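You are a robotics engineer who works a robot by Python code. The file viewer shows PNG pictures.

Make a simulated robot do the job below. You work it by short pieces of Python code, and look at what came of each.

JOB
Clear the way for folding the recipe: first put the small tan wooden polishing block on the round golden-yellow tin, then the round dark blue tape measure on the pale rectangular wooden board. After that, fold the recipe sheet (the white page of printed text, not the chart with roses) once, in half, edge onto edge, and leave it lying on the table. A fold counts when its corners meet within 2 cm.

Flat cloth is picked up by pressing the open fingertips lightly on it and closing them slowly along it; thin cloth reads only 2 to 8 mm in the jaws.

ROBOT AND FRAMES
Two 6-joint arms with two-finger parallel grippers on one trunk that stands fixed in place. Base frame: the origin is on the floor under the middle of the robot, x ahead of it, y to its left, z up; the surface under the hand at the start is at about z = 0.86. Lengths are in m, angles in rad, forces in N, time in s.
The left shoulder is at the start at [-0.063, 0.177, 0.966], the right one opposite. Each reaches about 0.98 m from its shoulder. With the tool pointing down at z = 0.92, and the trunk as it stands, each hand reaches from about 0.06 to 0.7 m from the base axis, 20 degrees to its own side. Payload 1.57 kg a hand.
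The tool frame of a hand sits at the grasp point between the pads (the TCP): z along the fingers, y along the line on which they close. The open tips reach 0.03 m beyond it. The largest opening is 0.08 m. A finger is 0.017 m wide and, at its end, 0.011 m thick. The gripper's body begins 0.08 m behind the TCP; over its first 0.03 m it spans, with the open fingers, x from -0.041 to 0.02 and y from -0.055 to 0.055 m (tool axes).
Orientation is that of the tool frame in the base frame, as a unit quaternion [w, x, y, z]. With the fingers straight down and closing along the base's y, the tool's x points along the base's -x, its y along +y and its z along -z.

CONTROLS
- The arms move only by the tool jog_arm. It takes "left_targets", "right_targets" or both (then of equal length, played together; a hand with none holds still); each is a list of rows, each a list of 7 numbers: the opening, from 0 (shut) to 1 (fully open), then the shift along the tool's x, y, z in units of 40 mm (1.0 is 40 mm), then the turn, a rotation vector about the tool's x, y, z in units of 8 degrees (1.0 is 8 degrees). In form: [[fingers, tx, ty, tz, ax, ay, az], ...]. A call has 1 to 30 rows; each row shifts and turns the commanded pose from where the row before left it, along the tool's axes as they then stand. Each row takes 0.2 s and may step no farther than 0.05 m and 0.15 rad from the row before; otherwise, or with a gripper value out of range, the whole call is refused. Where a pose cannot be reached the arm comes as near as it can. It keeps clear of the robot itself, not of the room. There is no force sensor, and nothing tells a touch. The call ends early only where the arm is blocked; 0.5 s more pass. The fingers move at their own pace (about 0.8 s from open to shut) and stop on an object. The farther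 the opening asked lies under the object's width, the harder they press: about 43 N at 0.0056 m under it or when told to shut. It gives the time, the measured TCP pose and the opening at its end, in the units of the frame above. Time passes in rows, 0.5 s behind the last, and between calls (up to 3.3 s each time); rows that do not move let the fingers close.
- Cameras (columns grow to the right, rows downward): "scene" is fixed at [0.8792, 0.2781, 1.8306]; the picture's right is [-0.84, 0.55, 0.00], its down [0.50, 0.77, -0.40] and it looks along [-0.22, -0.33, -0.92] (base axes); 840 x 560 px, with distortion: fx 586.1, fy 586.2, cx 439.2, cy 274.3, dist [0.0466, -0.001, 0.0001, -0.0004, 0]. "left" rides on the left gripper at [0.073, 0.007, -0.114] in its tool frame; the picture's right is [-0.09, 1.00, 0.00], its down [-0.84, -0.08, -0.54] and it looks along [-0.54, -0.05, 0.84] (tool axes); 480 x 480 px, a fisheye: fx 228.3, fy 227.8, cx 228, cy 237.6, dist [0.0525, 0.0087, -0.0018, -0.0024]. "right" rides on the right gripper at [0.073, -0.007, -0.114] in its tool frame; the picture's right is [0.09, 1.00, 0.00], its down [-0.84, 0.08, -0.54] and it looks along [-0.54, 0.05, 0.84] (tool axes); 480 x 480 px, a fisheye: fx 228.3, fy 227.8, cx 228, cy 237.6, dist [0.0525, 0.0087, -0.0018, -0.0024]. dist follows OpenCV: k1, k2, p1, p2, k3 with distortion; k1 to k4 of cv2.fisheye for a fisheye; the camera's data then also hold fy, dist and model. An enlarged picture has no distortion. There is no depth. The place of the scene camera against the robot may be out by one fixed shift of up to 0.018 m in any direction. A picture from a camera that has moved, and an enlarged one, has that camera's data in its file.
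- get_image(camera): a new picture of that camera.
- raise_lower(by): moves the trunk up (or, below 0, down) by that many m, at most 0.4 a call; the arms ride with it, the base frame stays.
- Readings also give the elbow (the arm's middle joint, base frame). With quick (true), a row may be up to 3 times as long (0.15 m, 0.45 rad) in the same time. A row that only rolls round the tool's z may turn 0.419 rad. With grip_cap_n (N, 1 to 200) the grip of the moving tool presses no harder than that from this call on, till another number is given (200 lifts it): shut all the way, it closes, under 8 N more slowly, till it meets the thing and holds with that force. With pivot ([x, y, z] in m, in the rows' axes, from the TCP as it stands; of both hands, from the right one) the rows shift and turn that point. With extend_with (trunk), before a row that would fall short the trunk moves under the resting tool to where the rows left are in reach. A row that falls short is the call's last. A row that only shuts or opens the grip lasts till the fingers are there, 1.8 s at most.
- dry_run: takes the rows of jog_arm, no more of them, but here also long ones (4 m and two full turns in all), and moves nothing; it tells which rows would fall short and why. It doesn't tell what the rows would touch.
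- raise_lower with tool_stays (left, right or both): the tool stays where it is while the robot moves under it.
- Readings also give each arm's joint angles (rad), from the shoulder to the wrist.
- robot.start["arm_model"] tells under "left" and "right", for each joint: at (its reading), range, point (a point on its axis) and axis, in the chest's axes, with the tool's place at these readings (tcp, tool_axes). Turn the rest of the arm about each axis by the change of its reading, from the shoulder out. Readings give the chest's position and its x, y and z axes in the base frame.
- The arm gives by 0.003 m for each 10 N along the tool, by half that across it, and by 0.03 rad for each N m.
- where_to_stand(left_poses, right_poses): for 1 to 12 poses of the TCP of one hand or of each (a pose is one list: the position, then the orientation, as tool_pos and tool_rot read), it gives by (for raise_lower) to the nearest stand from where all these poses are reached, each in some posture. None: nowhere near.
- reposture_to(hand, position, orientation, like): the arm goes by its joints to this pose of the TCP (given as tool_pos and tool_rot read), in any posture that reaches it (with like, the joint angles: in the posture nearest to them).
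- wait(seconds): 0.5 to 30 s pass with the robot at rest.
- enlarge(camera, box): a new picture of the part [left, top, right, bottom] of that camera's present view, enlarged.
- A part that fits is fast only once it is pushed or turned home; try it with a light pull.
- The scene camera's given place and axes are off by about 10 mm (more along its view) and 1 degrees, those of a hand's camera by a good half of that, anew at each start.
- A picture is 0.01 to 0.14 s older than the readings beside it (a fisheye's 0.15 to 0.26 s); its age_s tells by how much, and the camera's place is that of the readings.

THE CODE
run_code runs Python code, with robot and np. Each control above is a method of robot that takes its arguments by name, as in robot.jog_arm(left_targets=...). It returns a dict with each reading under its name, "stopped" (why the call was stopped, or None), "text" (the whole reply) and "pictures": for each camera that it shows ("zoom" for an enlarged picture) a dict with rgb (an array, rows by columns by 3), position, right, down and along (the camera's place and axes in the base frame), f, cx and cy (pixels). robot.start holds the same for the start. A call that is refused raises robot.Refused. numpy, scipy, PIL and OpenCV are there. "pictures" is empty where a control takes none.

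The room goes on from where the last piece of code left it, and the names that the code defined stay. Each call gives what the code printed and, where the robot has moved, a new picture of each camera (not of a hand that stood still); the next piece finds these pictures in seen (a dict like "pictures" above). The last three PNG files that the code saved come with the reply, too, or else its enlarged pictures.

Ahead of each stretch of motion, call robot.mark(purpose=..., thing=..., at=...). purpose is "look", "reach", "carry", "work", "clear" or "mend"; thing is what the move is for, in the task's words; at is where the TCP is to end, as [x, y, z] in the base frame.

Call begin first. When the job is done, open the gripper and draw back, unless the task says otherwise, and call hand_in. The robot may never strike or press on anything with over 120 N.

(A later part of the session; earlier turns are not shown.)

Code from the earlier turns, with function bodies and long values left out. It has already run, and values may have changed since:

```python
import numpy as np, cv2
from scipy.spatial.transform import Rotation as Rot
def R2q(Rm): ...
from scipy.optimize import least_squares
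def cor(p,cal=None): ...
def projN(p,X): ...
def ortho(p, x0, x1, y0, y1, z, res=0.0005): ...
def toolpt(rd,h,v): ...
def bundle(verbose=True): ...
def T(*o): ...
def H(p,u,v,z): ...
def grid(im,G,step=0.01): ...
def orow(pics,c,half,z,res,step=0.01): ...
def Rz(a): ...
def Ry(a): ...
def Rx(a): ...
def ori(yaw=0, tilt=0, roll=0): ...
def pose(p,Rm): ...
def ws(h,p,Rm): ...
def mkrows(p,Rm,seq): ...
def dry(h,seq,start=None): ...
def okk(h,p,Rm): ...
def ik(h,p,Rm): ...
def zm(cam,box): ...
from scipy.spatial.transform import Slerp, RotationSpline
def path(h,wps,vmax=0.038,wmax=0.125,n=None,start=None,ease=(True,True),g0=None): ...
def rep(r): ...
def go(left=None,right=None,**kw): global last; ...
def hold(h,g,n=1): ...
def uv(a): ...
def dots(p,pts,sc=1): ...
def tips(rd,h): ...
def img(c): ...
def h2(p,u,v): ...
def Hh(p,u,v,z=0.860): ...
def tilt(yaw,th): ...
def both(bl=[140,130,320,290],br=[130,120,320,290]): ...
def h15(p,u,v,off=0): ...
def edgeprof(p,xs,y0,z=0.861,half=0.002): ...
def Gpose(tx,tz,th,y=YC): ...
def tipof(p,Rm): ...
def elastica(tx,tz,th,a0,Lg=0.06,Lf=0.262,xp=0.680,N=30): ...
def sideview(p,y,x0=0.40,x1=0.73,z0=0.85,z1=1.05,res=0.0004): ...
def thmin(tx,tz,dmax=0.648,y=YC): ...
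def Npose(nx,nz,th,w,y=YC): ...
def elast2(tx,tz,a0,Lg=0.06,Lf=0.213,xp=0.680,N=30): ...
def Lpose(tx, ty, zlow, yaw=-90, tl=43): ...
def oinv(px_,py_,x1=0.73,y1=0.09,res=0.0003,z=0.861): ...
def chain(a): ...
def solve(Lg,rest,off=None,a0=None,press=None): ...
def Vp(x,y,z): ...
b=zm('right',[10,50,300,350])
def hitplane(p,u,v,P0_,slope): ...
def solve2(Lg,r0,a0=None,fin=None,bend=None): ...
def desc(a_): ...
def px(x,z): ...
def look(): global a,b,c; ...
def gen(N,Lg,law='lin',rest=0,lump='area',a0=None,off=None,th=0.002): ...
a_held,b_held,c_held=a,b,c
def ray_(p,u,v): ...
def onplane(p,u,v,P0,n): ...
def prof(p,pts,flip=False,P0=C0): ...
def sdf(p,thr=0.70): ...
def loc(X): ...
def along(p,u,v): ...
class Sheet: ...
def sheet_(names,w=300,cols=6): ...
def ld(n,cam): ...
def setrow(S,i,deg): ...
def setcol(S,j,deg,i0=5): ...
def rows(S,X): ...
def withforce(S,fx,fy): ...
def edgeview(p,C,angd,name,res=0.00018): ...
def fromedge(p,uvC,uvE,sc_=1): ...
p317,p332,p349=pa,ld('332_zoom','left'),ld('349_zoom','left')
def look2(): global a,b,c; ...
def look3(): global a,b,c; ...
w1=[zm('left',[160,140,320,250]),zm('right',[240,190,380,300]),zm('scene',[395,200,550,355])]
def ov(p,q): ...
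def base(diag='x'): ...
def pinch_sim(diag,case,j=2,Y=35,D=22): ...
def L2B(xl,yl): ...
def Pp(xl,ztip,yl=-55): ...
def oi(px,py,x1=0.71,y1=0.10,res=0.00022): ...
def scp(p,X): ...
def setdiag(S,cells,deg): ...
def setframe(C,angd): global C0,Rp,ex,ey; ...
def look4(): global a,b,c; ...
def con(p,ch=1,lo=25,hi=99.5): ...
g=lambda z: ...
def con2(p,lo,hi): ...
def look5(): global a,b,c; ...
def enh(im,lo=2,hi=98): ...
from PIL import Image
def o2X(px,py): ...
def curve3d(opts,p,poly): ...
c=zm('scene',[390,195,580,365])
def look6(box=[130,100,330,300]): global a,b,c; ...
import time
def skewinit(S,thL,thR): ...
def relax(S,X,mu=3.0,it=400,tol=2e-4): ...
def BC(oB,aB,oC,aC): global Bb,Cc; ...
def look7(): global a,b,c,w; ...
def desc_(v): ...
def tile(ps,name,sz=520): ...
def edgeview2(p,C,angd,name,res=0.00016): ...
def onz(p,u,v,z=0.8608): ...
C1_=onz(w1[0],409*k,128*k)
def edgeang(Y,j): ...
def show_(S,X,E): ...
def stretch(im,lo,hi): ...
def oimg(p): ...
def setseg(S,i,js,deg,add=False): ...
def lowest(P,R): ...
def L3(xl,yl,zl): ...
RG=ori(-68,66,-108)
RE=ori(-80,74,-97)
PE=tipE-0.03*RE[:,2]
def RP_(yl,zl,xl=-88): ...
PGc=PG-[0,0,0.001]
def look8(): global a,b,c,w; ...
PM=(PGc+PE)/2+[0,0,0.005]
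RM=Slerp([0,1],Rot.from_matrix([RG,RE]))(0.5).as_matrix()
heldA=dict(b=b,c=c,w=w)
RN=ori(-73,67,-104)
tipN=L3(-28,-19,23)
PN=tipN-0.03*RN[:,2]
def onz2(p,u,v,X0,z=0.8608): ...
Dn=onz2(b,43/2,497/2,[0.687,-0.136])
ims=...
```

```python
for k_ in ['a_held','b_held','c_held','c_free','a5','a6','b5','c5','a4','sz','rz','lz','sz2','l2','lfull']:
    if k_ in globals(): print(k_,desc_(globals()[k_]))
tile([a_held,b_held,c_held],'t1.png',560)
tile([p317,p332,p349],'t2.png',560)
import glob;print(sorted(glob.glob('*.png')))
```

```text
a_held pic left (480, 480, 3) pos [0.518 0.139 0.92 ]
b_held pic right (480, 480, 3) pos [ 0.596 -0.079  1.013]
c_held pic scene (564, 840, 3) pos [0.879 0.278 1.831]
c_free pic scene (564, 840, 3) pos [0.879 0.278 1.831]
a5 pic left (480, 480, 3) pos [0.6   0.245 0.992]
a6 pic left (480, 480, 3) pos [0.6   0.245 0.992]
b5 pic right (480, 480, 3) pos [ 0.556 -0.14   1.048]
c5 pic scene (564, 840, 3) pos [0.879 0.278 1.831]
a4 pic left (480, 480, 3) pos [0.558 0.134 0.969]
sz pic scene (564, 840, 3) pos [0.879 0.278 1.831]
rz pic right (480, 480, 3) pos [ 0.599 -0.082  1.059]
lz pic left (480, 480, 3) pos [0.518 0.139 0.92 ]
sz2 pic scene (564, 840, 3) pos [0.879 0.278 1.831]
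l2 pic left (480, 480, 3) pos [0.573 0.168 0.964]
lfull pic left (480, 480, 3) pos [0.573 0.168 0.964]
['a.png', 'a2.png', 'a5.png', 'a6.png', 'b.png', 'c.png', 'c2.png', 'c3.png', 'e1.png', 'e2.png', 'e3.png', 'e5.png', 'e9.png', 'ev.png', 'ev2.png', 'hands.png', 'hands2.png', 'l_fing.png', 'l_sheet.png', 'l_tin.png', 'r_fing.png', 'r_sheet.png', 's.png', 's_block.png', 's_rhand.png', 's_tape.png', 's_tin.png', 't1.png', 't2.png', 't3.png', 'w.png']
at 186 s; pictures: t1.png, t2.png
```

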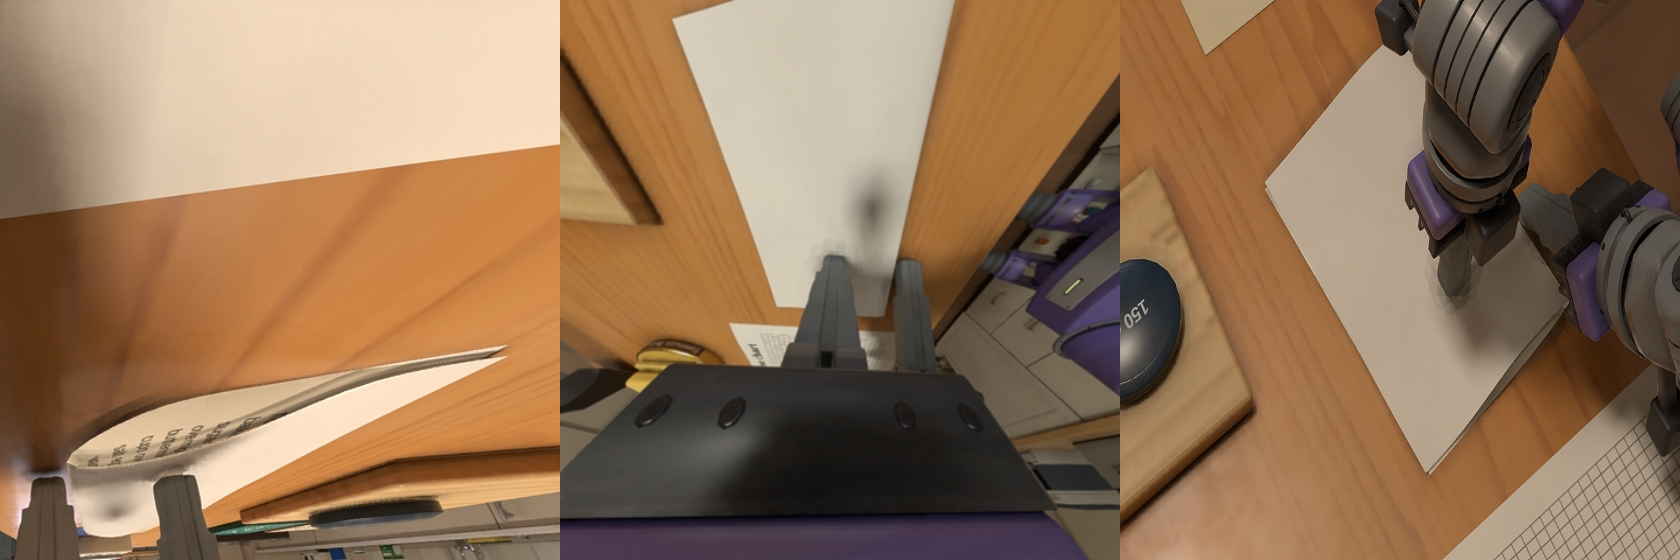

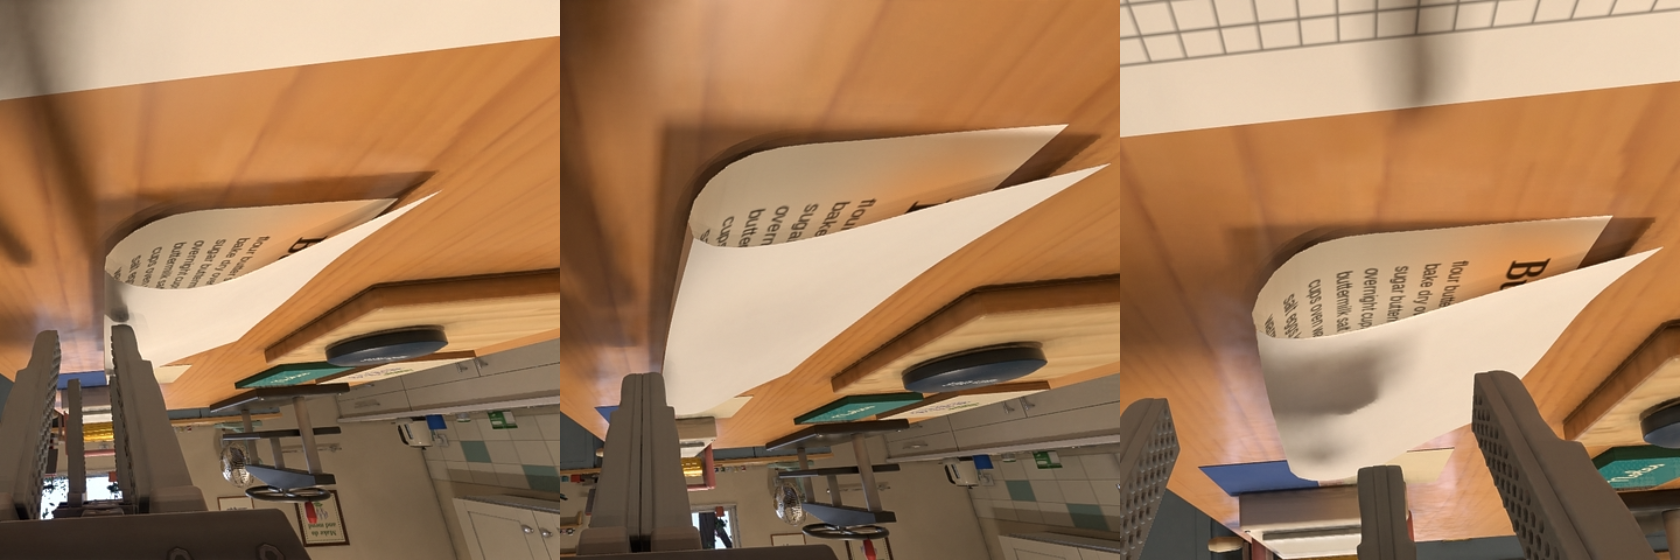

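```python
class Sheet2(Sheet):
    # hinge law: moment = (1-lam)*sin(t) + lam*t  (law 'mix'), or a saturating one ('sat')
    def f(s,x):
        X=x.reshape(-1,3);G=np.zeros_like(X)
        d=X[s.E[:,0]]-X[s.E[:,1]];l=np.linalg.norm(d,axis=1);E=.5*s.ks*((l-s.l0)**2).sum();F=(s.ks*(l-s.l0)/l)[:,None]*d
        n=len(X)
        def acc(idx,V):
            for k in range(3): G[:,k]+=np.bincount(idx,V[:,k],n)
        acc(s.E[:,0],F);acc(s.E[:,1],-F)
        th,g=s.ang(X);t=th-s.th0;t=np.where(t<-2.6,t+2*np.pi,t)
        if s.law=='mix': E+=(s.kb*((1-s.lam)*(1-np.cos(t))+s.lam*t*t/2)).sum();M=s.kb*((1-s.lam)*np.sin(t)+s.lam*t)
        elif s.law=='sat': y=s.lam;E+=(s.kb*y*y*np.log(np.cosh(t/y))).sum();M=s.kb*y*np.tanh(t/y)
        acc(s.Hn.T.ravel(),np.concatenate([M[:,None]*g[k] for k in range(4)]))
        E+=(s.m*X[:,2]).sum();G[:,2]+=s.m
        pen=np.minimum(X[:,2]-s.floor,0);E+=.5*300*(pen**2).sum();G[:,2]+=300*pen
        if s.extra: e_,g_=s.extra(X);E+=e_;G+=g_
        return E,G.ravel()
t0=time.time()
T1=[0,0,62,112,12,0,0];T2=[0,0,22,107,43,27,0];TR=[0,0,40,105,45,5,0]
for diag in 'bx':
  for law,lam,c_ in (('mix',0.0,68),('mix',0.0,72),('mix',0.15,62),('mix',0.15,68),('mix',0.3,58),('mix',0.3,64),('sat',1.0,60),('sat',1.0,66),('sat',0.6,70)):
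    S=Sheet2(law=law,diag=diag,c=c_,ks=2000);S.lam=lam
    print(diag,law,lam,c_)
    for tl_,tr_ in ((T1,TR),(T2,TR)):
        X,E=relax(S,skewinit(S,tl_,tr_),mu=3,it=40);X,E=relax(S,X,mu=0.5,it=30);show_(S,X,E)
print(time.time()-t0)
```

```text
b mix 0.0 68
  E 76.095 B [-32.  32.   2.] A [15. 37.  1.] L [ -1.  14. 105.  62.  26.   8.] R [19. 62. 90. 32.  9. -0.] H [40. 49. 54.]
  E 76.093 B [-32.  32.   2.] A [16. 38.  1.] L [ -1.  15. 104.  62.  26.   8.] R [20. 63. 89. 32.  9. -0.] H [40. 49. 54.]
b mix 0.0 72
  E 74.500 B [-139.   30.   88.] A [-63.  47.  86.] L [-1. -0. 16. 61. 57. 16.] R [-0. 22. 56. 54. 31. 16.] H [88. 98. 86.]
  E 0.513 B [-297.    0.    1.] A [-297.    0.    1.] L [-0.  0.  1. -1. -0.  0.] R [-0.  0.  1. -1. -0.  0.] H [1. 1. 1.]
b mix 0.15 62
  E 63.128 B [-36.  28.   1.] A [ 9. 33.  1.] L [ -1.   5. 107.  68.  27.   7.] R [ 10.  57. 101.  33.   8.  -2.] H [37. 44. 48.]
  E 63.128 B [-36.  28.   1.] A [ 9. 33.  1.] L [ -1.   5. 107.  68.  27.   7.] R [ 10.  57. 101.  33.   8.  -2.] H [37. 44. 48.]
b mix 0.15 68
  E 76.963 B [-39.  40.   6.] A [22. 49.  1.] L [-1. 18. 94. 68. 29.  9.] R [26. 68. 77. 33. 10.  0.] H [45. 54. 59.]
  E 76.544 B [-77.  38.  35.] A [-15.  49.  12.] L [-1.  1. 54. 85. 47. 17.] R [ 7. 45. 84. 55. 21.  5.] H [53. 57. 58.]
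b mix 0.3 58
  E 55.601 B [-46.  30.   1.] A [ 6. 37.  1.] L [-0.  1. 97. 80. 30.  6.] R [  7.  57. 102.  36.   7.  -4.] H [38. 44. 46.]
  E 55.601 B [-46.  30.   1.] A [ 6. 37.  1.] L [-0.  1. 97. 80. 30.  6.] R [  7.  57. 102.  36.   7.  -4.] H [38. 44. 46.]
b mix 0.3 64
  E 68.416 B [-42.  39.   1.] A [21. 48.  1.] L [-1. 14. 95. 72. 29.  8.] R [24. 69. 79. 33.  9. -1.] H [42. 52. 57.]
  E 68.445 B [-53.  38.   6.] A [ 8. 47.  1.] L [-1.  5. 86. 81. 35. 11.] R [16. 62. 86. 39. 12.  0.] H [44. 51. 56.]
b sat 1.0 60
  E 53.705 B [-13.  11.   1.] A [ 3. 12.  1.] L [ -0.   1. 139.  44.  14.  -1.] R [  1.  35. 139.  21.  -1.  -7.] H [24. 26. 25.]
  E 53.705 B [-13.  11.   1.] A [ 3. 12.  1.] L [ -0.   1. 139.  44.  14.  -1.] R [  1.  35. 139.  21.  -1.  -7.] H [24. 26. 25.]
b sat 1.0 66
  E 67.654 B [-23.  19.   1.] A [ 6. 22.  1.] L [ -0.   6. 121.  55.  21.   5.] R [  5.  48. 115.  29.   6.  -2.] H [33. 38. 40.]
  E 67.654 B [-23.  19.   1.] A [ 6. 22.  1.] L [ -0.   6. 121.  55.  21.   5.] R [  5.  48. 115.  29.   6.  -2.] H [33. 38. 40.]
b sat 0.6 70
  E 59.580 B [-3.  3.  1.] A [1. 3. 1.] L [ -0.   1. 159.  23.   6.  -2.] R [  0.  18. 160.  11.  -2.  -5.] H [13. 14. 13.]
  E 59.580 B [-3.  3.  1.] A [1. 3. 1.] L [ -0.   1. 159.  23.   6.  -2.] R [  0.  18. 160.  11.  -2.  -5.] H [13. 14. 13.]
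x mix 0.0 68
  E 70.006 B [-0. -0.  1.] A [-0.  0.  1.] L [ -0.   0. 178.   1.   0.  -0.] R [ -0.   0. 178.   1.   0.  -0.] H [1. 1. 1.]
  E 70.006 B [-0. -0.  1.] A [-0.  0.  1.] L [ -0.   0. 178.   1.   0.  -0.] R [ -0.   0. 178.   1.   0.  -0.] H [1. 1. 1.]
x mix 0.0 72
  E 83.009 B [-0. -0.  1.] A [-0.  0.  1.] L [ -0.   0. 178.   1.   0.  -0.] R [ -0.   0. 178.   1.   0.  -0.] H [1. 1. 1.]
  E 83.009 B [-0. -0.  1.] A [-0.  0.  1.] L [ -0.   0. 178.   1.   0.  -0.] R [ -0.   0. 178.   1.   0.  -0.] H [1. 1. 1.]
x mix 0.15 62
  E 63.880 B [-0. -0.  1.] A [-0.  0.  1.] L [ -0.   0. 174.   9.  -1.  -2.] R [ -0.   0. 174.   9.  -1.  -2.] H [4. 7. 4.]
  E 63.880 B [-0. -0.  1.] A [-0.  0.  1.] L [ -0.   0. 174.   9.  -1.  -2.] R [ -0.   0. 174.   9.  -1.  -2.] H [4. 7. 4.]
x mix 0.15 68
  E 81.076 B [-10.  -0.   1.] A [-10.   0.   1.] L [  3.  31. 114.  38.  24.   4.] R [  3.  31. 114.  38.  24.   4.] H [42. 44. 42.]
  E 81.076 B [-10.  -0.   1.] A [-10.   0.   1.] L [  3.  31. 114.  38.  24.   4.] R [  3.  31. 114.  38.  24.   4.] H [42. 44. 42.]
x mix 0.3 58
  E 58.202 B [-8. -0.  1.] A [-8.  0.  1.] L [  1.  22. 127.  36.  17.  -1.] R [  1.  22. 127.  36.  17.  -1.] H [33. 35. 33.]
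  E 58.202 B [-8. -0.  1.] A [-8.  0.  1.] L [  1.  22. 127.  36.  17.  -1.] R [  1.  22. 127.  36.  17.  -1.] H [33. 35. 33.]
x mix 0.3 64
  E 72.508 B [-12.  -0.   1.] A [-12.   0.   1.] L [  3.  34. 107.  42.  25.   4.] R [  3.  34. 107.  42.  25.   4.] H [45. 47. 45.]
  E 72.508 B [-12.  -0.   1.] A [-12.   0.   1.] L [  3.  34. 107.  42.  25.   4.] R [  3.  34. 107.  42.  25.   4.] H [45. 47. 45.]
x sat 1.0 60
  E 54.795 B [-3. -0.  1.] A [-3.  0.  1.] L [  1.  13. 148.  25.   8.  -4.] R [  1.  13. 148.  25.   8.  -4.] H [20. 23. 20.]
  E 54.795 B [-3. -0.  1.] A [-3.  0.  1.] L [  1.  13. 148.  25.   8.  -4.] R [  1.  13. 148.  25.   8.  -4.] H [20. 23. 20.]
x sat 1.0 66
  E 69.398 B [-6. -0.  1.] A [-6.  0.  1.] L [  2.  21. 131.  31.  17.   1.] R [  2.  21. 131.  31.  17.   1.] H [32. 34. 32.]
  E 69.398 B [-6. -0.  1.] A [-6.  0.  1.] L [  2.  21. 131.  31.  17.   1.] R [  2.  21. 131.  31.  17.   1.] H [32. 34. 32.]
x sat 0.6 70
  E 59.866 B [-1. -0.  1.] A [-1.  0.  1.] L [  0.   6. 164.  13.   3.  -3.] R [  0.   6. 164.  13.   3.  -3.] H [10. 13. 10.]
  E 59.866 B [-1. -0.  1.] A [-1.  0.  1.] L [  0.   6. 164.  13.   3.  -3.] R [  0.   6. 164.  13.   3.  -3.] H [10. 13. 10.]
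24.713322162628174
at 186 s; pictures: none, as the robot has not moved
```

```python
import scipy.sparse as sp
class SheetQ(Sheet):
    def __init__(s,gap=2.0,**k):
        super().__init__(law='quad',**k);n=s.ni*s.nj
        Kk=np.zeros((len(s.Hn),n))
        for k_ in range(4): Kk[np.arange(len(s.Hn)),s.Hn[:,k_]]+=s.K[:,k_]
        s.Q=Kk.T@Kk;s.D=np.zeros((len(s.E),n));s.D[np.arange(len(s.E)),s.E[:,0]]=1;s.D[np.arange(len(s.E)),s.E[:,1]]=-1
        I=np.arange(n)//s.nj;s.floor=np.where(I>(s.ni-1)/2,gap/s.h,0.)
    def f(s,x):
        X=x.reshape(-1,3);d=s.D@X;l=np.sqrt((d*d).sum(1));e=l-s.l0
        QX=s.Q@X;E=.5*s.ks*(e@e)+.5*(X*QX).sum()+s.m@X[:,2]
        G=s.D.T@((s.ks*e/l)[:,None]*d)+QX;G[:,2]+=s.m
        pen=np.minimum(X[:,2]-s.floor,0);E+=150*(pen@pen);G[:,2]+=300*pen
        if s.extra: e_,g_=s.extra(X);E+=e_;G+=g_
        return E,G.ravel()
t0=time.time()
for ks in (50,100,200,500,2000):
  for c_ in (64,66,68,70,72,74,77,80):
    S=SheetQ(diag='b',c=c_,ks=ks)
    for tl_,tr_ in ((T1,TR),(T2,TR)):
        X,E=relax(S,skewinit(S,tl_,tr_),mu=3,it=40);X,E=relax(S,X,mu=0.5,it=60)
        H=X[:,2].max()*S.h
        if 10<H<75: print(ks,c_,end='');show_(S,X,E)
        else: print(ks,c_,'flat' if X[-1,0]>X[4*7,0] and H<10 else 'open')
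print(time.time()-t0)
```

```text
50 64 flat
50 64 flat
50 66 flat
50 66 flat
50 68 flat
50 68 flat
50 70 flat
50 70 flat
50 72 flat
50 72 flat
50 74 flat
50 74 flat
50 77 flat
50 77 flat
50 80 flat
50 80 flat
100 64 flat
100 64 flat
100 66 flat
100 66 flat
100 68 flat
100 68 flat
100 70 flat
100 70  E 71.411 B [-49.  70.   2.] A [33. 87.  2.] L [-1.  2. 97. 79. 22.  5.] R [26. 80. 71. 22.  5. -1.] H [26. 37. 46.]
100 72  E 75.211 B [-54.  74.   2.] A [33. 93.  2.] L [-1.  2. 91. 83. 22.  6.] R [28. 80. 68. 21.  5. -1.] H [26. 37. 46.]
100 72  E 75.211 B [-54.  74.   2.] A [33. 93.  2.] L [-1.  2. 91. 83. 22.  6.] R [28. 80. 68. 21.  5. -1.] H [26. 37. 46.]
100 74  E 79.048 B [-59.  78.   2.] A [ 33. 100.   2.] L [-1.  2. 84. 90. 23.  6.] R [28. 80. 66. 21.  6. -0.] H [25. 36. 45.]
100 74  E 78.610 B [-105.   71.    2.] A [-10.  95.   2.] L [ -0.  -1.  13. 131.  46.  11.] R [10. 44. 99. 41. 12.  2.] H [18. 28. 42.]
100 77  E 84.304 B [-109.   79.    2.] A [ -8. 105.   2.] L [ -0.  -1.   8. 136.  43.   9.] R [ 10.  44. 106.  33.   9.   1.] H [12. 22. 37.]
100 77  E 84.304 B [-109.   79.    2.] A [ -8. 105.   2.] L [ -0.  -1.   8. 136.  43.   9.] R [ 10.  44. 106.  33.   9.   1.] H [12. 22. 37.]
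100 80 flat
100 80 open
200 64 flat
200 64 flat
200 66 flat
200 66 flat
200 68 flat
200 68 flat
200 70  E 76.587 B [-38.  49.   2.] A [27. 60.  2.] L [ -1.  12. 102.  66.  25.   8.] R [26. 71. 77. 28.  8. -0.] H [36. 47. 54.]
200 70  E 76.587 B [-38.  49.   2.] A [27. 60.  2.] L [ -1.  12. 102.  66.  25.   8.] R [26. 71. 77. 28.  8. -0.] H [36. 47. 54.]
200 72  E 81.112 B [-36.  53.   2.] A [34. 66.  2.] L [ -1.  18. 101.  63.  24.   8.] R [32. 73. 69. 26.  8.  0.] H [37. 49. 56.]
200 72  E 81.112 B [-36.  53.   2.] A [34. 66.  2.] L [ -1.  18. 101.  63.  24.   8.] R [32. 73. 69. 26.  8.  0.] H [37. 49. 56.]
200 74  E 85.741 B [-35.  57.   2.] A [39. 71.  2.] L [ -1.  23. 100.  61.  24.   8.] R [36. 74. 64. 25.  8.  0.] H [39. 50. 58.]
200 74 open
200 77 open
200 77 open
200 80 open
200 80 open
500 64 flat
500 64 flat
500 66 flat
500 66 flat
500 68 flat
500 68  E 74.555 B [-34.  36.   2.] A [17. 42.  2.] L [ -1.  10. 106.  64.  26.   8.] R [19. 63. 89. 31.  9. -0.] H [37. 47. 53.]
500 70  E 79.344 B [-34.  42.   2.] A [27. 52.  2.] L [ -1.  19. 101.  62.  26.   8.] R [28. 69. 76. 29.  9.  0.] H [41. 51. 57.]
500 70  E 79.344 B [-34.  42.   2.] A [27. 52.  2.] L [ -1.  19. 101.  62.  26.   8.] R [28. 69. 76. 29.  9.  0.] H [41. 51. 57.]
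500 72 open
500 72 open
500 74 open
500 74 open
500 77 open
500 77 open
500 80 open
500 80 open
2000 64 flat
2000 64 flat
2000 66 flat
2000 66 flat
2000 68  E 75.805 B [-33.  33.   3.] A [16. 38.  2.] L [ -1.  13. 105.  63.  26.   8.] R [19. 62. 90. 32.  9. -0.] H [40. 49. 54.]
2000 68  E 75.805 B [-33.  33.   3.] A [16. 39.  2.] L [ -1.  13. 105.  63.  26.   8.] R [19. 62. 90. 32.  9. -0.] H [40. 49. 54.]
2000 70  E 80.728 B [-40.  38.  13.] A [14. 45.  2.] L [-1. 14. 92. 67. 30. 11.] R [21. 63. 84. 35. 12.  1.] H [47. 53. 57.]
2000 70  E 80.693 B [-55.  38.  26.] A [-1. 47.  2.] L [-1.  6. 77. 75. 37. 14.] R [12. 55. 89. 43. 16.  4.] H [53. 52. 56.]
2000 72 open
2000 72 open
2000 74 open
2000 74 open
2000 77 open
2000 77 open
2000 80 open
2000 80 open
14.927043199539185
at 186 s; pictures: none, as the robot has not moved
```

```python
t0=time.time()
for nj in (6,7,8):
 for diag in 'xyb':
  if nj==7 and diag!='y': continue
  for law,lam,c_ in (('mix',0.05,70),('mix',0.15,68),('mix',0.15,70),('mix',0.3,64)):
    S=Sheet2(law=law,diag=diag,c=c_,ks=2000,nj=nj);S.lam=lam
    print(nj,diag,law,lam,c_);seenE=[]
    for tl_,tr_ in ((T1,TR),(T2,TR)):
        X,E=relax(S,skewinit(S,tl_,tr_),mu=3,it=30);X,E=relax(S,X,mu=0.5,it=30)
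        if not any(abs(E-e)<2e-3 for e in seenE): show_(S,X,E);seenE.append(E)
print(time.time()-t0)
```

```text
6 x mix 0.05 70
  E 83.662 B [-8.  0.  1.] A [-10.   0.   1.] L [  3.  23. 127.  29.  22.   3.] R [  0.  37. 106.  48.  14.   6.] H [35. 41.]
6 x mix 0.15 68
  E 79.759 B [-11.   0.   1.] A [-13.   1.   1.] L [  4.  29. 114.  36.  27.   4.] R [ 0. 44. 93. 56. 16.  8.] H [42. 48.]
6 x mix 0.15 70
  E 85.062 B [-14.  -1.   1.] A [-14.  -0.   9.] L [  4.  31. 109.  38.  30.   6.] R [ 1. 48. 83. 59. 18. 10.] H [45. 51.]
  E 0.501 B [-297.    0.    1.] A [-297.    0.    1.] L [-0.  0.  1. -1. -0.  0.] R [-0.  0.  1. -1. -0.  0.] H [1. 1.]
6 x mix 0.3 64
  E 71.361 B [-12.   1.   1.] A [-14.   1.   1.] L [  3.  31. 111.  38.  27.   4.] R [ 0. 46. 90. 58. 16.  8.] H [43. 49.]
6 y mix 0.05 70
  E 83.662 B [-10.  -0.   1.] A [-8. -0.  1.] L [  0.  37. 106.  48.  14.   6.] R [  3.  23. 127.  29.  22.   3.] H [44. 38.]
6 y mix 0.15 68
  E 79.759 B [-13.  -0.   1.] A [-11.  -0.   1.] L [ 0. 44. 93. 56. 16.  8.] R [  4.  29. 114.  36.  27.   4.] H [51. 44.]
6 y mix 0.15 70
  E 85.062 B [-14.   0.   9.] A [-14.   1.   1.] L [ 1. 47. 83. 59. 18. 10.] R [  4.  31. 109.  38.  30.   6.] H [55. 48.]
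  E 0.501 B [-297.    0.    1.] A [-297.    0.    1.] L [-0.  0.  1. -1. -0.  0.] R [-0.  0.  1. -1. -0.  0.] H [1. 1.]
6 y mix 0.3 64
  E 71.361 B [-14.  -1.   1.] A [-12.  -1.   1.] L [ 0. 46. 90. 58. 16.  8.] R [  3.  31. 111.  38.  27.   4.] H [52. 46.]
6 b mix 0.05 70
  E 72.821 B [-123.   38.   67.] A [-39.  58.  52.] L [-0. -1. 14. 76. 57. 27.] R [ 3. 30. 65. 67. 25.  6.] H [67. 70.]
  E 3.252 B [-297.    0.    1.] A [-296.    1.   18.] L [-0. -0.  2. -1.  0. -1.] R [ 1. -0.  3.  3.  4. -1.] H [ 1. 14.]
6 b mix 0.15 68
  E 72.823 B [-84.  45.  30.] A [-11.  61.   2.] L [-1.  1. 49. 87. 52. 20.] R [12. 54. 83. 51. 18.  4.] H [51. 54.]
  E 50.019 B [-216.   19.   86.] A [-135.   41.  114.] L [-1.  0.  2. 26. 49. 34.] R [ 1.  7. 27. 57. 31. 14.] H [ 86. 111.]
6 b mix 0.15 70
  E 69.093 B [-149.   34.   79.] A [-59.  56.  76.] L [-0. -0.  4. 66. 53. 35.] R [ 2. 19. 58. 64. 29.  8.] H [79. 87.]
  E 0.501 B [-297.    0.    1.] A [-297.    0.    1.] L [-0.  0.  1. -1. -0.  0.] R [-0.  0.  1. -1. -0.  0.] H [1. 1.]
6 b mix 0.3 64
  E 64.979 B [-74.  46.  11.] A [ 5. 62.  1.] L [-1.  1. 64. 94. 45. 14.] R [18. 63. 82. 41. 12. -1.] H [45. 54.]
  E 64.835 B [-89.  44.  22.] A [-13.  60.   1.] L [-0.  0. 43. 94. 56. 20.] R [10. 53. 86. 52. 18.  3.] H [48. 51.]
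7 y mix 0.05 70
  E 81.687 B [-0. -0.  1.] A [-0.  0.  1.] L [ -0.   0. 178.   2.  -0.  -0.] R [ -0.   0. 178.   2.  -0.  -0.] H [1. 1. 1.]
7 y mix 0.15 68
  E 81.050 B [-11.  -0.   1.] A [-11.   0.   1.] L [  0.  38. 105.  49.  16.   7.] R [  0.  38. 105.  49.  16.   7.] H [45. 43. 45.]
7 y mix 0.15 70
  E 86.652 B [-12.  -0.   1.] A [-12.   0.   1.] L [ 0. 42. 98. 52. 17.  8.] R [ 0. 42. 98. 52. 17.  8.] H [48. 46. 48.]
  E 84.882 B [-39.  -0.  59.] A [-39.   0.  59.] L [-0. 25. 65. 66. 25. 13.] R [-0. 25. 65. 66. 25. 13.] H [67. 70. 68.]
7 y mix 0.3 64
  E 72.459 B [-12.  -0.   1.] A [-12.   0.   1.] L [ 0. 41. 99. 53. 16.  6.] R [ 0. 41. 99. 53. 16.  6.] H [48. 45. 48.]
8 x mix 0.05 70
  E 81.700 B [-0.  0.  1.] A [-0.  0.  1.] L [ -0.   0. 178.   2.  -0.  -0.] R [ -0.   0. 178.   2.  -0.  -0.] H [1. 1. 1.]
8 x mix 0.15 68
  E 81.779 B [-9.  0.  1.] A [-10.   0.   1.] L [  2.  30. 118.  37.  21.   4.] R [  0.  37. 107.  47.  16.   6.] H [39. 42. 42.]
8 x mix 0.15 70
  E 87.575 B [-10.   0.   1.] A [-11.   0.   1.] L [  2.  33. 111.  39.  23.   5.] R [  0.  41. 100.  50.  18.   7.] H [43. 46. 46.]
8 x mix 0.3 64
  E 73.108 B [-11.   0.   1.] A [-12.   0.   1.] L [  2.  34. 110.  42.  22.   4.] R [ 0. 41. 99. 52. 17.  6.] H [43. 46. 46.]
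8 y mix 0.05 70
  E 81.700 B [-0. -0.  1.] A [-0. -0.  1.] L [ -0.   0. 178.   2.  -0.  -0.] R [ -0.   0. 178.   2.  -0.  -0.] H [1. 1. 1.]
8 y mix 0.15 68
  E 81.779 B [-10.  -0.   1.] A [-9. -0.  1.] L [  0.  37. 107.  47.  16.   6.] R [  2.  30. 118.  37.  21.   4.] H [44. 41. 41.]
8 y mix 0.15 70
  E 87.575 B [-11.  -0.   1.] A [-10.  -0.   1.] L [  0.  41. 100.  50.  18.   7.] R [  2.  33. 111.  39.  23.   5.] H [47. 45. 45.]
8 y mix 0.3 64
  E 73.108 B [-12.  -0.   1.] A [-11.  -0.   1.] L [ 0. 41. 99. 52. 17.  6.] R [  2.  34. 110.  42.  22.   4.] H [48. 45. 45.]
8 b mix 0.05 70
  E 83.978 B [-29.  26.  10.] A [ 7. 29.  1.] L [ -0.  18. 101.  58.  27.   9.] R [13. 56. 94. 36. 13.  2.] H [45. 49. 53.]
8 b mix 0.15 68
  E 79.560 B [-29.  28.   4.] A [12. 32.  1.] L [ -0.  20. 101.  60.  26.   9.] R [16. 62. 88. 36. 12.  1.] H [43. 50. 55.]
  E 79.569 B [-31.  28.   7.] A [ 9. 32.  1.] L [-0. 18. 99. 62. 27.  9.] R [14. 60. 90. 37. 13.  2.] H [44. 50. 54.]
8 b mix 0.15 70
  E 84.755 B [-36.  31.  18.] A [ 5. 36.  1.] L [-0. 19. 89. 64. 30. 11.] R [14. 59. 86. 40. 15.  3.] H [51. 53. 57.]
  E 80.006 B [-96.  29.  70.] A [-37.  38.  62.] L [-0.  0. 36. 76. 46. 19.] R [ 2. 28. 65. 63. 23. 11.] H [70. 70. 70.]
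8 b mix 0.3 64
  E 70.699 B [-34.  28.   1.] A [10. 33.  1.] L [ -0.  16. 101.  66.  27.   8.] R [13. 62. 89. 37. 12.  1.] H [42. 49. 53.]
34.142746925354004
at 186 s; pictures: none, as the robot has not moved
```

```python
t0=time.time()
TT=[[0,0,62,112,12,0,0],[0,0,22,107,43,27,0],[0,0,40,105,45,5,0],[0,15,70,85,25,5,0]]
for nj in (9,11,13):
  for ks in (500,3000):
   for c_ in (68,70,72,74):
    S=SheetQ(diag='b',c=c_,ks=ks,nj=nj);seenE=[]
    for tl_,tr_ in ((0,2),(1,2),(3,3),(3,1)):
        X,E=relax(S,skewinit(S,TT[tl_],TT[tr_]),mu=3,it=30);X,E=relax(S,X,mu=0.5,it=60)
        H=X[:,2].max()*S.h
        if 10<H<75 and X[-1,0]*S.h-X[nj-1,0]*S.h>-150:
            if not any(abs(E-e)<2e-3 for e in seenE): print(nj,ks,c_,end='');show_(S,X,E);seenE.append(E)
print(time.time()-t0)
```

```text
9 3000 74  E 96.146 B [-23.  21.  22.] A [ 2. 23.  7.] L [-0. 23. 97. 53. 25.  9.] R [ 9. 50. 96. 38. 16.  4.] H [50. 49. 52.]
11 3000 72  E 92.038 B [56. 11.  2.] A [68. 11.  2.] L [ 19. 113.  45.  21.   6.   1.] R [ 35. 110.  37.  14.   4.  -1.] H [42. 42. 42. 43.]
11 3000 74  E 98.183 B [54. 12.  2.] A [68. 12.  2.] L [ 21. 109.  45.  22.   8.   1.] R [ 38. 105.  37.  16.   4.  -1.] H [44. 44. 45. 46.]
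13 3000 74  E 98.523 B [62.  6.  2.] A [69.  6.  2.] L [ 20. 121.  37.  17.   5.  -0.] R [ 30. 119.  32.  14.   4.  -1.] H [37. 37. 37. 37. 38.]
18.877169132232666
at 186 s; pictures: none, as the robot has not moved
```

```python
def ties(S,lst,K=300):
    # lst: (vertex, axis, value_mm, side) side 0 equality, -1: X<=v, +1: X>=v
    idx=np.array([t[0] for t in lst]);ax=np.array([t[1] for t in lst]);val=np.array([t[2] for t in lst])/S.h;sd=np.array([t[3] for t in lst])
    def ex_(X):
        d=X[idx,ax]-val;d=np.where((sd!=0)&(d*sd>0),0,d);g=np.zeros_like(X);np.add.at(g,(idx,ax),K*d);return .5*K*(d@d),g
    return ex_
def selfgap(S,gap,K=300):
    # keeps flap rows above the mirrored lower rows (valid near zero offset)
    nj=S.nj;up=np.arange(5*nj,6*nj);lo=np.arange(3*nj,4*nj)
    def ex_(X):
        d=np.minimum(X[up,2]-X[lo,2]-gap/S.h,0);g=np.zeros_like(X);g[up,2]+=K*d;g[lo,2]-=K*d;return .5*K*(d@d),g
    return ex_
def comb(*fs):
    def ex_(X):
        r=[f(X) for f in fs if f];return sum(x[0] for x in r),sum(x[1] for x in r)
    return ex_
S=SheetQ(diag='b',c=74,ks=3000,nj=9);nj=9
X2,E=relax(S,skewinit(S,TT[1],TT[2]),mu=3,it=30);X2,E=relax(S,X2,mu=0.5,it=100);show_(S,X2,E)
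for gap in (2,4,8):
  for cols in ([1],[2,6],[3,5],[1,3,5,7]):
    X=X2.copy()
    for z5 in (35,25,15,8,gap):
        S.extra=comb(selfgap(S,gap),ties(S,[(5*nj+j,2,z5,-1) for j in cols]));X,E=relax(S,X,mu=2,it=25)
    X,E=relax(S,X,mu=0.5,it=60)
    print(gap,cols,'held',end='');show_(S,X,E)
    for z5 in (8,15,25,35,45,80):
        S.extra=comb(selfgap(S,gap),ties(S,[(5*nj+j,2,z5,-1) for j in cols]));X,E=relax(S,X,mu=2,it=25)
    X,E=relax(S,X,mu=0.5,it=60);print('      free',end='');show_(S,X,E)
S.extra=None
```

```text
E 1.150 B [-297.    0.    2.] A [-297.    0.    2.] L [-0.  0.  3. -3. -0.  0.] R [-0.  0.  2. -3. -0.  0.] H [2. 2. 2.]
2 [1] held  E 1.151 B [-297.    0.    2.] A [-297.    0.    2.] L [-0.  0.  3. -3. -0.  0.] R [-0.  0.  2. -3. -0.  0.] H [2. 2. 2.]
      free  E 1.151 B [-297.    0.    2.] A [-297.    0.    2.] L [-0.  0.  3. -3. -0.  0.] R [-0.  0.  2. -3. -0.  0.] H [2. 2. 2.]
2 [2, 6] held  E 1.151 B [-297.    0.    2.] A [-297.    0.    2.] L [-0.  0.  3. -3. -0.  0.] R [-0.  0.  2. -3. -0.  0.] H [2. 2. 2.]
      free  E 1.151 B [-297.    0.    2.] A [-297.    0.    2.] L [-0.  0.  3. -3. -0.  0.] R [-0.  0.  2. -3. -0.  0.] H [2. 2. 2.]
2 [3, 5] held  E 1.151 B [-297.    0.    2.] A [-297.    0.    2.] L [-0.  0.  3. -3. -0.  0.] R [-0.  0.  2. -3. -0.  0.] H [2. 2. 2.]
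      free  E 1.151 B [-297.    0.    2.] A [-297.    0.    2.] L [-0.  0.  3. -3. -0.  0.] R [-0.  0.  2. -3. -0.  0.] H [2. 2. 2.]
2 [1, 3, 5, 7] held  E 1.151 B [-297.    0.    2.] A [-297.    0.    2.] L [-0.  0.  3. -3. -0.  0.] R [-0.  0.  2. -3. -0.  0.] H [2. 2. 2.]
      free  E 1.151 B [-297.    0.    2.] A [-297.    0.    2.] L [-0.  0.  3. -3. -0.  0.] R [-0.  0.  2. -3. -0.  0.] H [2. 2. 2.]
4 [1] held  E 1.813 B [-297.    0.    2.] A [-297.    0.    2.] L [-0.  2.  3. -6.  1.  1.] R [-0.  3.  1. -6.  2.  0.] H [4. 4. 4.]
      free  E 1.813 B [-297.    0.    2.] A [-297.    0.    2.] L [-0.  2.  3. -6.  1.  1.] R [-0.  3.  1. -6.  2.  0.] H [4. 4. 4.]
4 [2, 6] held  E 1.813 B [-297.    0.    2.] A [-297.    0.    2.] L [-0.  2.  3. -6.  1.  1.] R [-0.  3.  1. -6.  2.  0.] H [4. 4. 4.]
      free  E 1.813 B [-297.    0.    2.] A [-297.    0.    2.] L [-0.  2.  3. -6.  1.  1.] R [-0.  3.  1. -6.  2.  0.] H [4. 4. 4.]
4 [3, 5] held  E 1.813 B [-297.    0.    2.] A [-297.    0.    2.] L [-0.  2.  3. -6.  1.  1.] R [-0.  3.  1. -6.  2.  0.] H [4. 4. 4.]
      free  E 1.813 B [-297.    0.    2.] A [-297.    0.    2.] L [-0.  2.  3. -6.  1.  1.] R [-0.  3.  1. -6.  2.  0.] H [4. 4. 4.]
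4 [1, 3, 5, 7] held  E 1.813 B [-297.    0.    2.] A [-297.    0.    2.] L [-0.  2.  3. -6.  1.  1.] R [-0.  3.  1. -6.  2.  0.] H [4. 4. 4.]
      free  E 1.813 B [-297.    0.    2.] A [-297.    0.    2.] L [-0.  2.  3. -6.  1.  1.] R [-0.  3.  1. -6.  2.  0.] H [4. 4. 4.]
8 [1] held  E 3.812 B [-296.    0.    2.] A [-296.    0.    2.] L [ -0.   5.   3. -10.  -1.   3.] R [ -0.   6.  -0. -11.   1.   4.] H [7. 7. 7.]
      free  E 3.812 B [-296.    0.    2.] A [-296.    0.    2.] L [ -0.   5.   3. -10.  -1.   3.] R [ -0.   6.  -0. -11.   1.   4.] H [7. 7. 7.]
8 [2, 6] held  E 3.812 B [-296.    0.    2.] A [-296.    0.    2.] L [ -0.   5.   3. -10.  -1.   3.] R [ -0.   6.  -0. -11.   1.   4.] H [7. 7. 7.]
      free  E 3.812 B [-296.    0.    2.] A [-296.    0.    2.] L [ -0.   5.   3. -10.  -1.   3.] R [ -0.   6.  -0. -11.   1.   4.] H [7. 7. 7.]
8 [3, 5] held  E 3.812 B [-296.    0.    2.] A [-296.    0.    2.] L [ -0.   5.   3. -10.  -1.   3.] R [ -0.   6.  -0. -11.   1.   4.] H [7. 7. 7.]
      free  E 3.812 B [-296.    0.    2.] A [-296.    0.    2.] L [ -0.   5.   3. -10.  -1.   3.] R [ -0.   6.  -0. -11.   1.   4.] H [7. 7. 7.]
8 [1, 3, 5, 7] held  E 3.812 B [-296.    0.    2.] A [-296.    0.    2.] L [ -0.   5.   3. -10.  -1.   3.] R [ -0.   6.  -0. -11.   1.   4.] H [7. 7. 7.]
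      free  E 3.812 B [-296.    0.    2.] A [-296.    0.    2.] L [ -0.   5.   3. -10.  -1.   3.] R [ -0.   6.  -0. -11.   1.   4.] H [7. 7. 7.]
at 186 s; pictures: none, as the robot has not moved
```

```python
RF=ori(-77,65,-100);tipF=L3(-3,-25,20);PF=tipF-0.03*RF[:,2];print(lowest(PF,RF),ik('left',PF,RF))
robot.mark(purpose='mend',thing='recipe sheet',at=PF.tolist())
PM=(PN+PF)/2+[0,0,0.004];RM=Slerp([0,1],Rot.from_matrix([RN,RF]))(0.5).as_matrix()
go(left=[(PN,RN,0.0)]+path('left',[(PM,RM,0),(PF,RF,0)],n=7,g0=0),grip_cap_n=10)
look8()
```

```text
0.8719458408299855 [0.136 0.878 0.    1.863 1.172 1.423 0.067 0.581]
left [0.6543 0.0723 0.8941] err mm [0.1 0.2 0.4] rot deg [-0.07 -0.21  0.11] w 0.0017
right [ 0.6015 -0.1534  0.8899] err mm [0.3 0.8 3. ] rot deg [-0.02  0.11 -0.15] w 0.0002
stopped: None clock 189.1 chest [-0.0935, -0.0006, 0.9708]
at 190 s; pictures: scene, left, s.png, w.png, b.png
```

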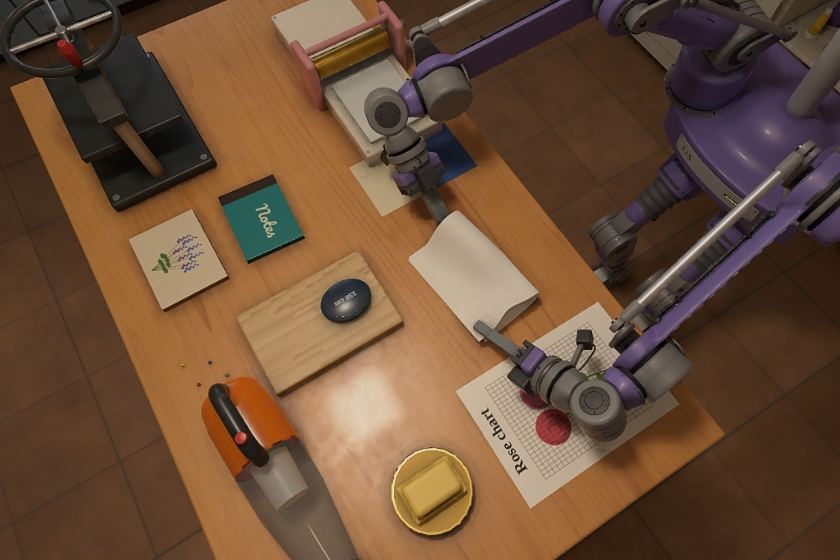

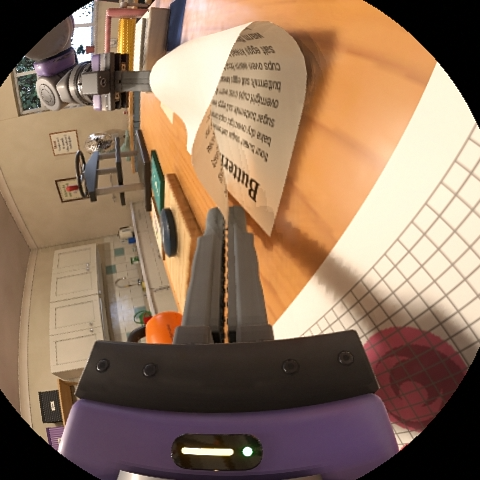

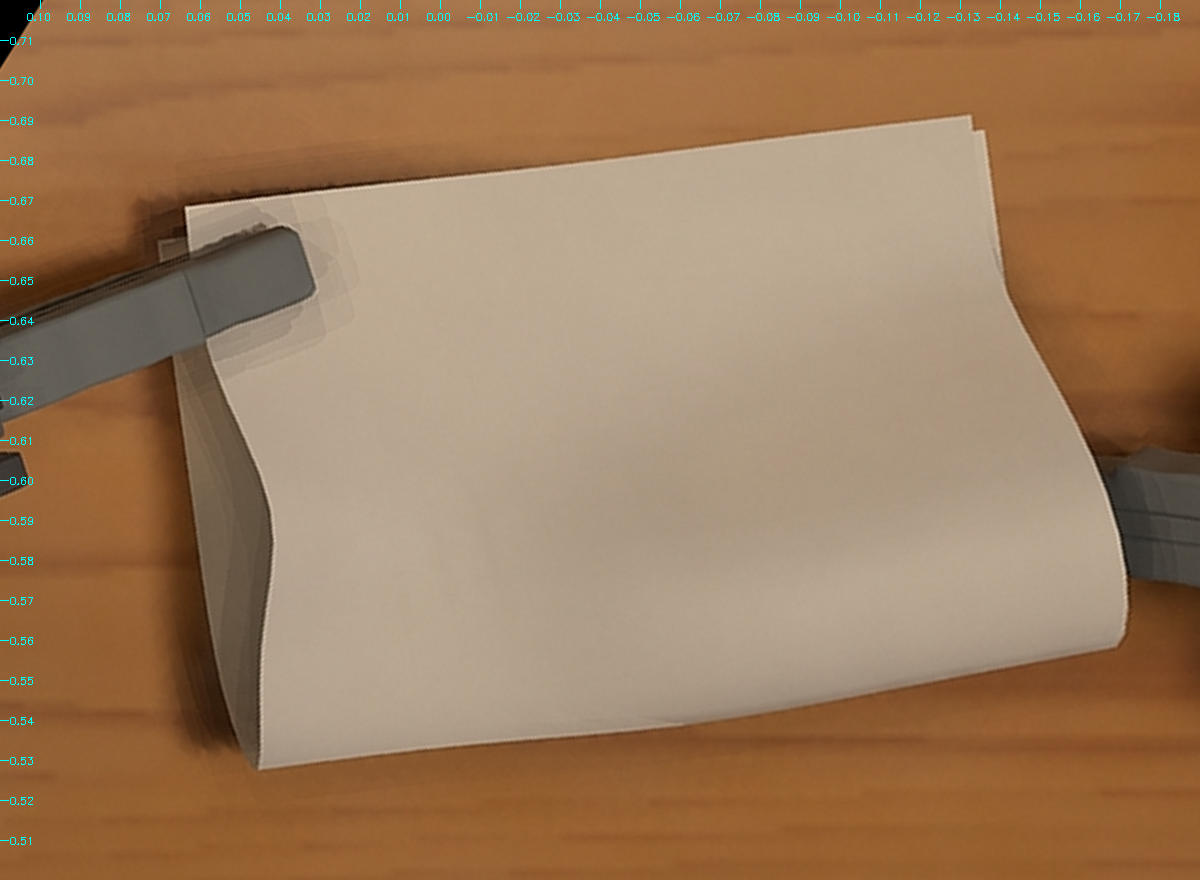

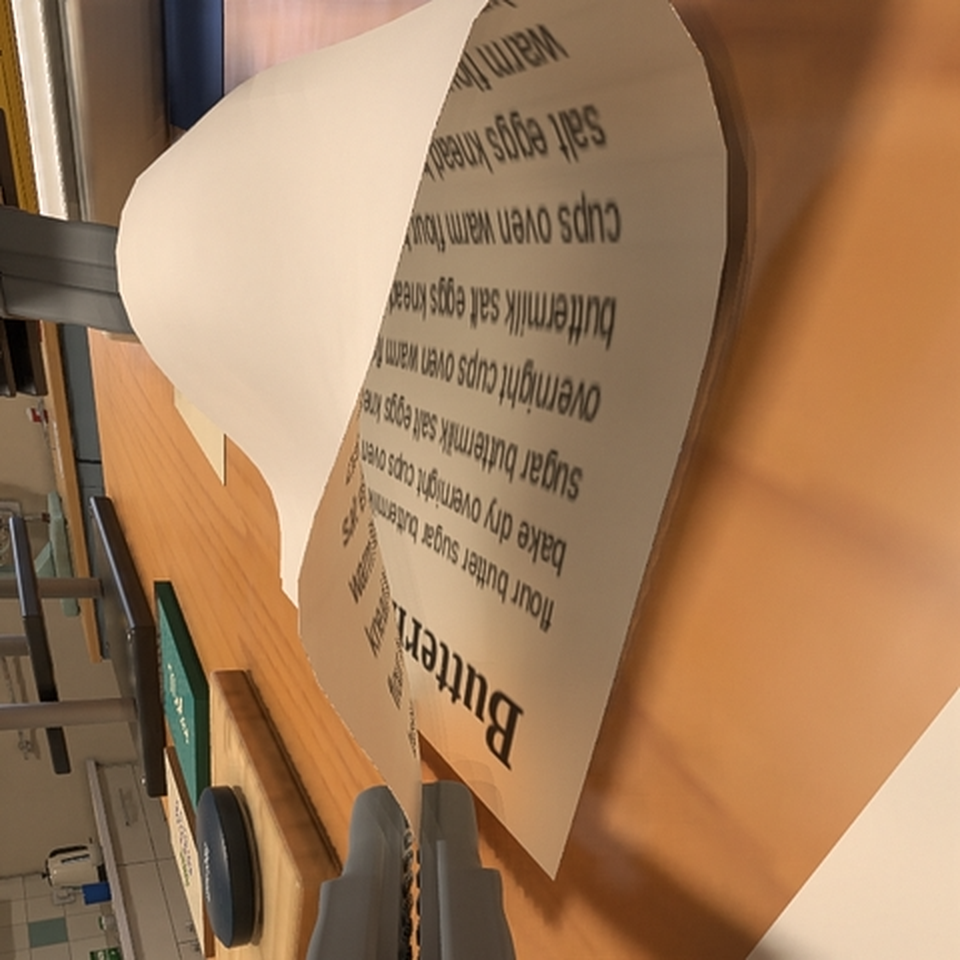

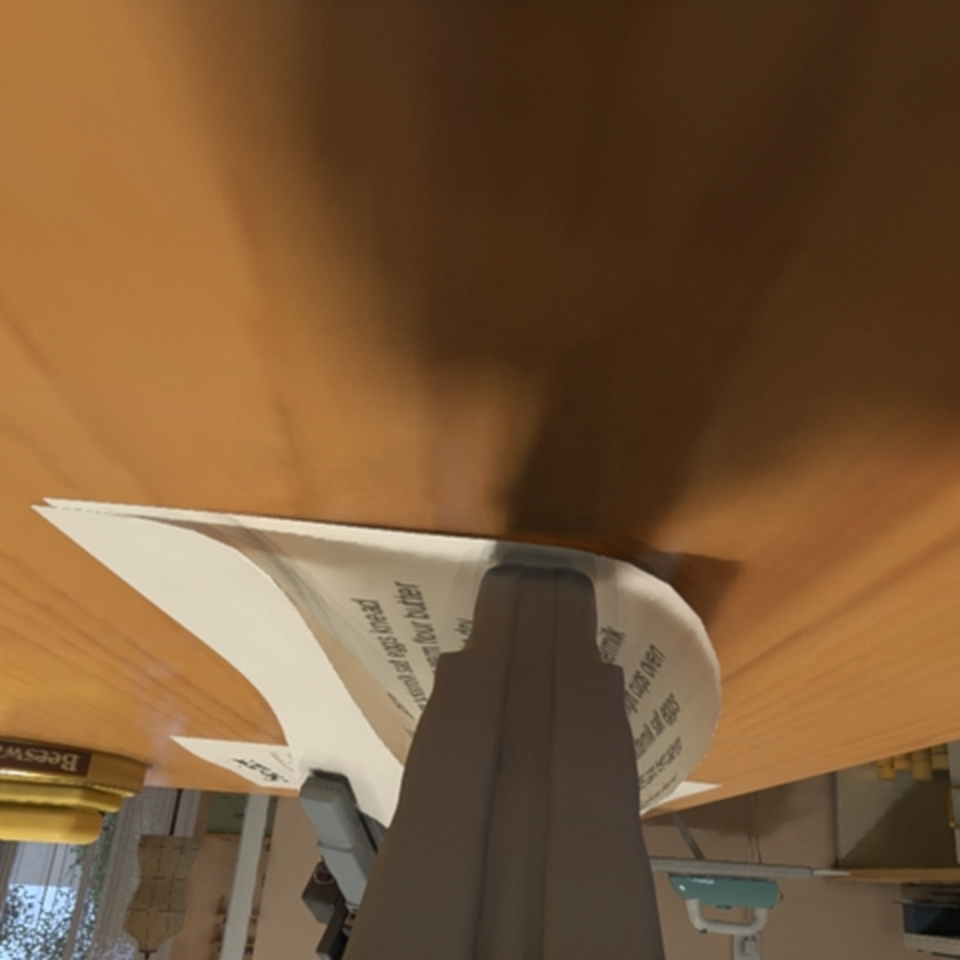

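```python
heldB=dict(b=b,c=c,w=w)
wf=zm('left',[130,0,370,240]);heldB['wf']=wf
ims=[edgeview2(wf,np.array([0.660,0.0708,0.8608]),7.6,'left held'),edgeview2(b,Dn,7.6,'right held')]
Image.fromarray(np.vstack(ims)).save('ev.png')
def square(S,X):
    Y=X.reshape(S.ni,S.nj,3);e=Y[0,0]-Y[1,0];e[2]=0;e/=np.linalg.norm(e);R=np.array([e,np.cross([0,0,1],e),[0,0,1]]);return (X-X[0]*[1,1,0])@R.T
def clampties(S,Bp,yawd,sx,sy):
    # corner cell of the flap held in a plane: slope sx along x, sy along -y (degrees, descending)
    R=Rot.from_euler('zyx',[0,0,0]).as_matrix();u=np.array([np.cos(np.radians(sx)),0,-np.sin(np.radians(sx))]);v=np.array([0,-np.cos(np.radians(sy)),-np.sin(np.radians(sy))]);v-=u*(u@v);v/=np.linalg.norm(v)
    Rz_=Rz(yawd);u=Rz_@u;v=Rz_@v;dy=210/(S.nj-1);nj=S.nj;L_=[]
    for (i,j) in ((8,0),(7,0),(7,1),(8,1)):
        p=np.array(Bp)-u*S.h*(8-i)+v*dy*j
        L_+=[(i*nj+j,k_,p[k_],0) for k_ in range(3)]
    return L_
def pinties(S):
    nj=S.nj;dy=210/(nj-1)
    return [(i*nj+j,k_,(-i*S.h,-j*dy)[k_],0) for i in (1,2) for j in (nj-1,nj-2) for k_ in (0,1)]+[(2*nj+nj-1,2,0,0)]
for diag,nj,lam,c_ in (('b',9,0.15,70),('b',7,0.15,66),('x',7,0.3,64)):
    S=Sheet2(law='mix',diag=diag,c=c_,ks=2000,nj=nj);S.lam=lam
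    X,E=relax(S,skewinit(S,T2,TR),mu=3,it=30);X,E=relax(S,X,mu=0.5,it=30);X=square(S,X);print(diag,nj);Y=show_(S,X,E)
    B0_=Y[-1,0];yaw0=np.degrees(np.arctan2(Y[-1,-1,0]-Y[-1,0,0],210))
    for f_ in np.linspace(0.2,1,5):
        S.extra=ties(S,pinties(S)+clampties(S,B0_*(1-f_)+np.array([14,1,22])*f_,yaw0*(1-f_)+(-2.5)*f_,20*(1-f_)+12*f_,22*f_));X,E=relax(S,X,mu=2,it=20)
    show_(S,X,E);S.extra=None
```

```text
b 9
  E 86.488 B [-37.  22.  32.] A [-6. 26. 14.] L [-0. 17. 84. 63. 31. 11.] R [ 4. 47. 90. 47. 19.  5.] H [57. 56. 54.]
  E 91.453 B [-1.  6. 21.] A [5. 8. 1.] L [  0.  32. 117.  33.  11.  -1.] R [  3.  45. 119.  29.   6.  -2.] H [39. 38. 38.]
b 7
  E 72.241 B [-40.  36.   3.] A [17. 44.  1.] L [-1. 13. 97. 70. 29.  9.] R [21. 66. 83. 33. 10. -0.] H [42. 52. 56.]
  E 78.751 B [-2.  6. 22.] A [6. 9. 1.] L [ -0.  27. 124.  29.   9.   3.] R [  2.  43. 129.  22.   1.  -5.] H [35. 33. 31.]
x 7
  E 72.508 B [-12.  -0.   1.] A [-12.   0.   1.] L [  3.  34. 107.  42.  25.   4.] R [  3.  34. 107.  42.  25.   4.] H [45. 47. 45.]
  E 75.984 B [ 8.  3. 22.] A [9. 6. 1.] L [  2.  48. 107.  30.   8.  -3.] R [  5.  57. 103.  30.  14.  -1.] H [43. 46. 45.]
at 190 s; pictures: ev.png
```

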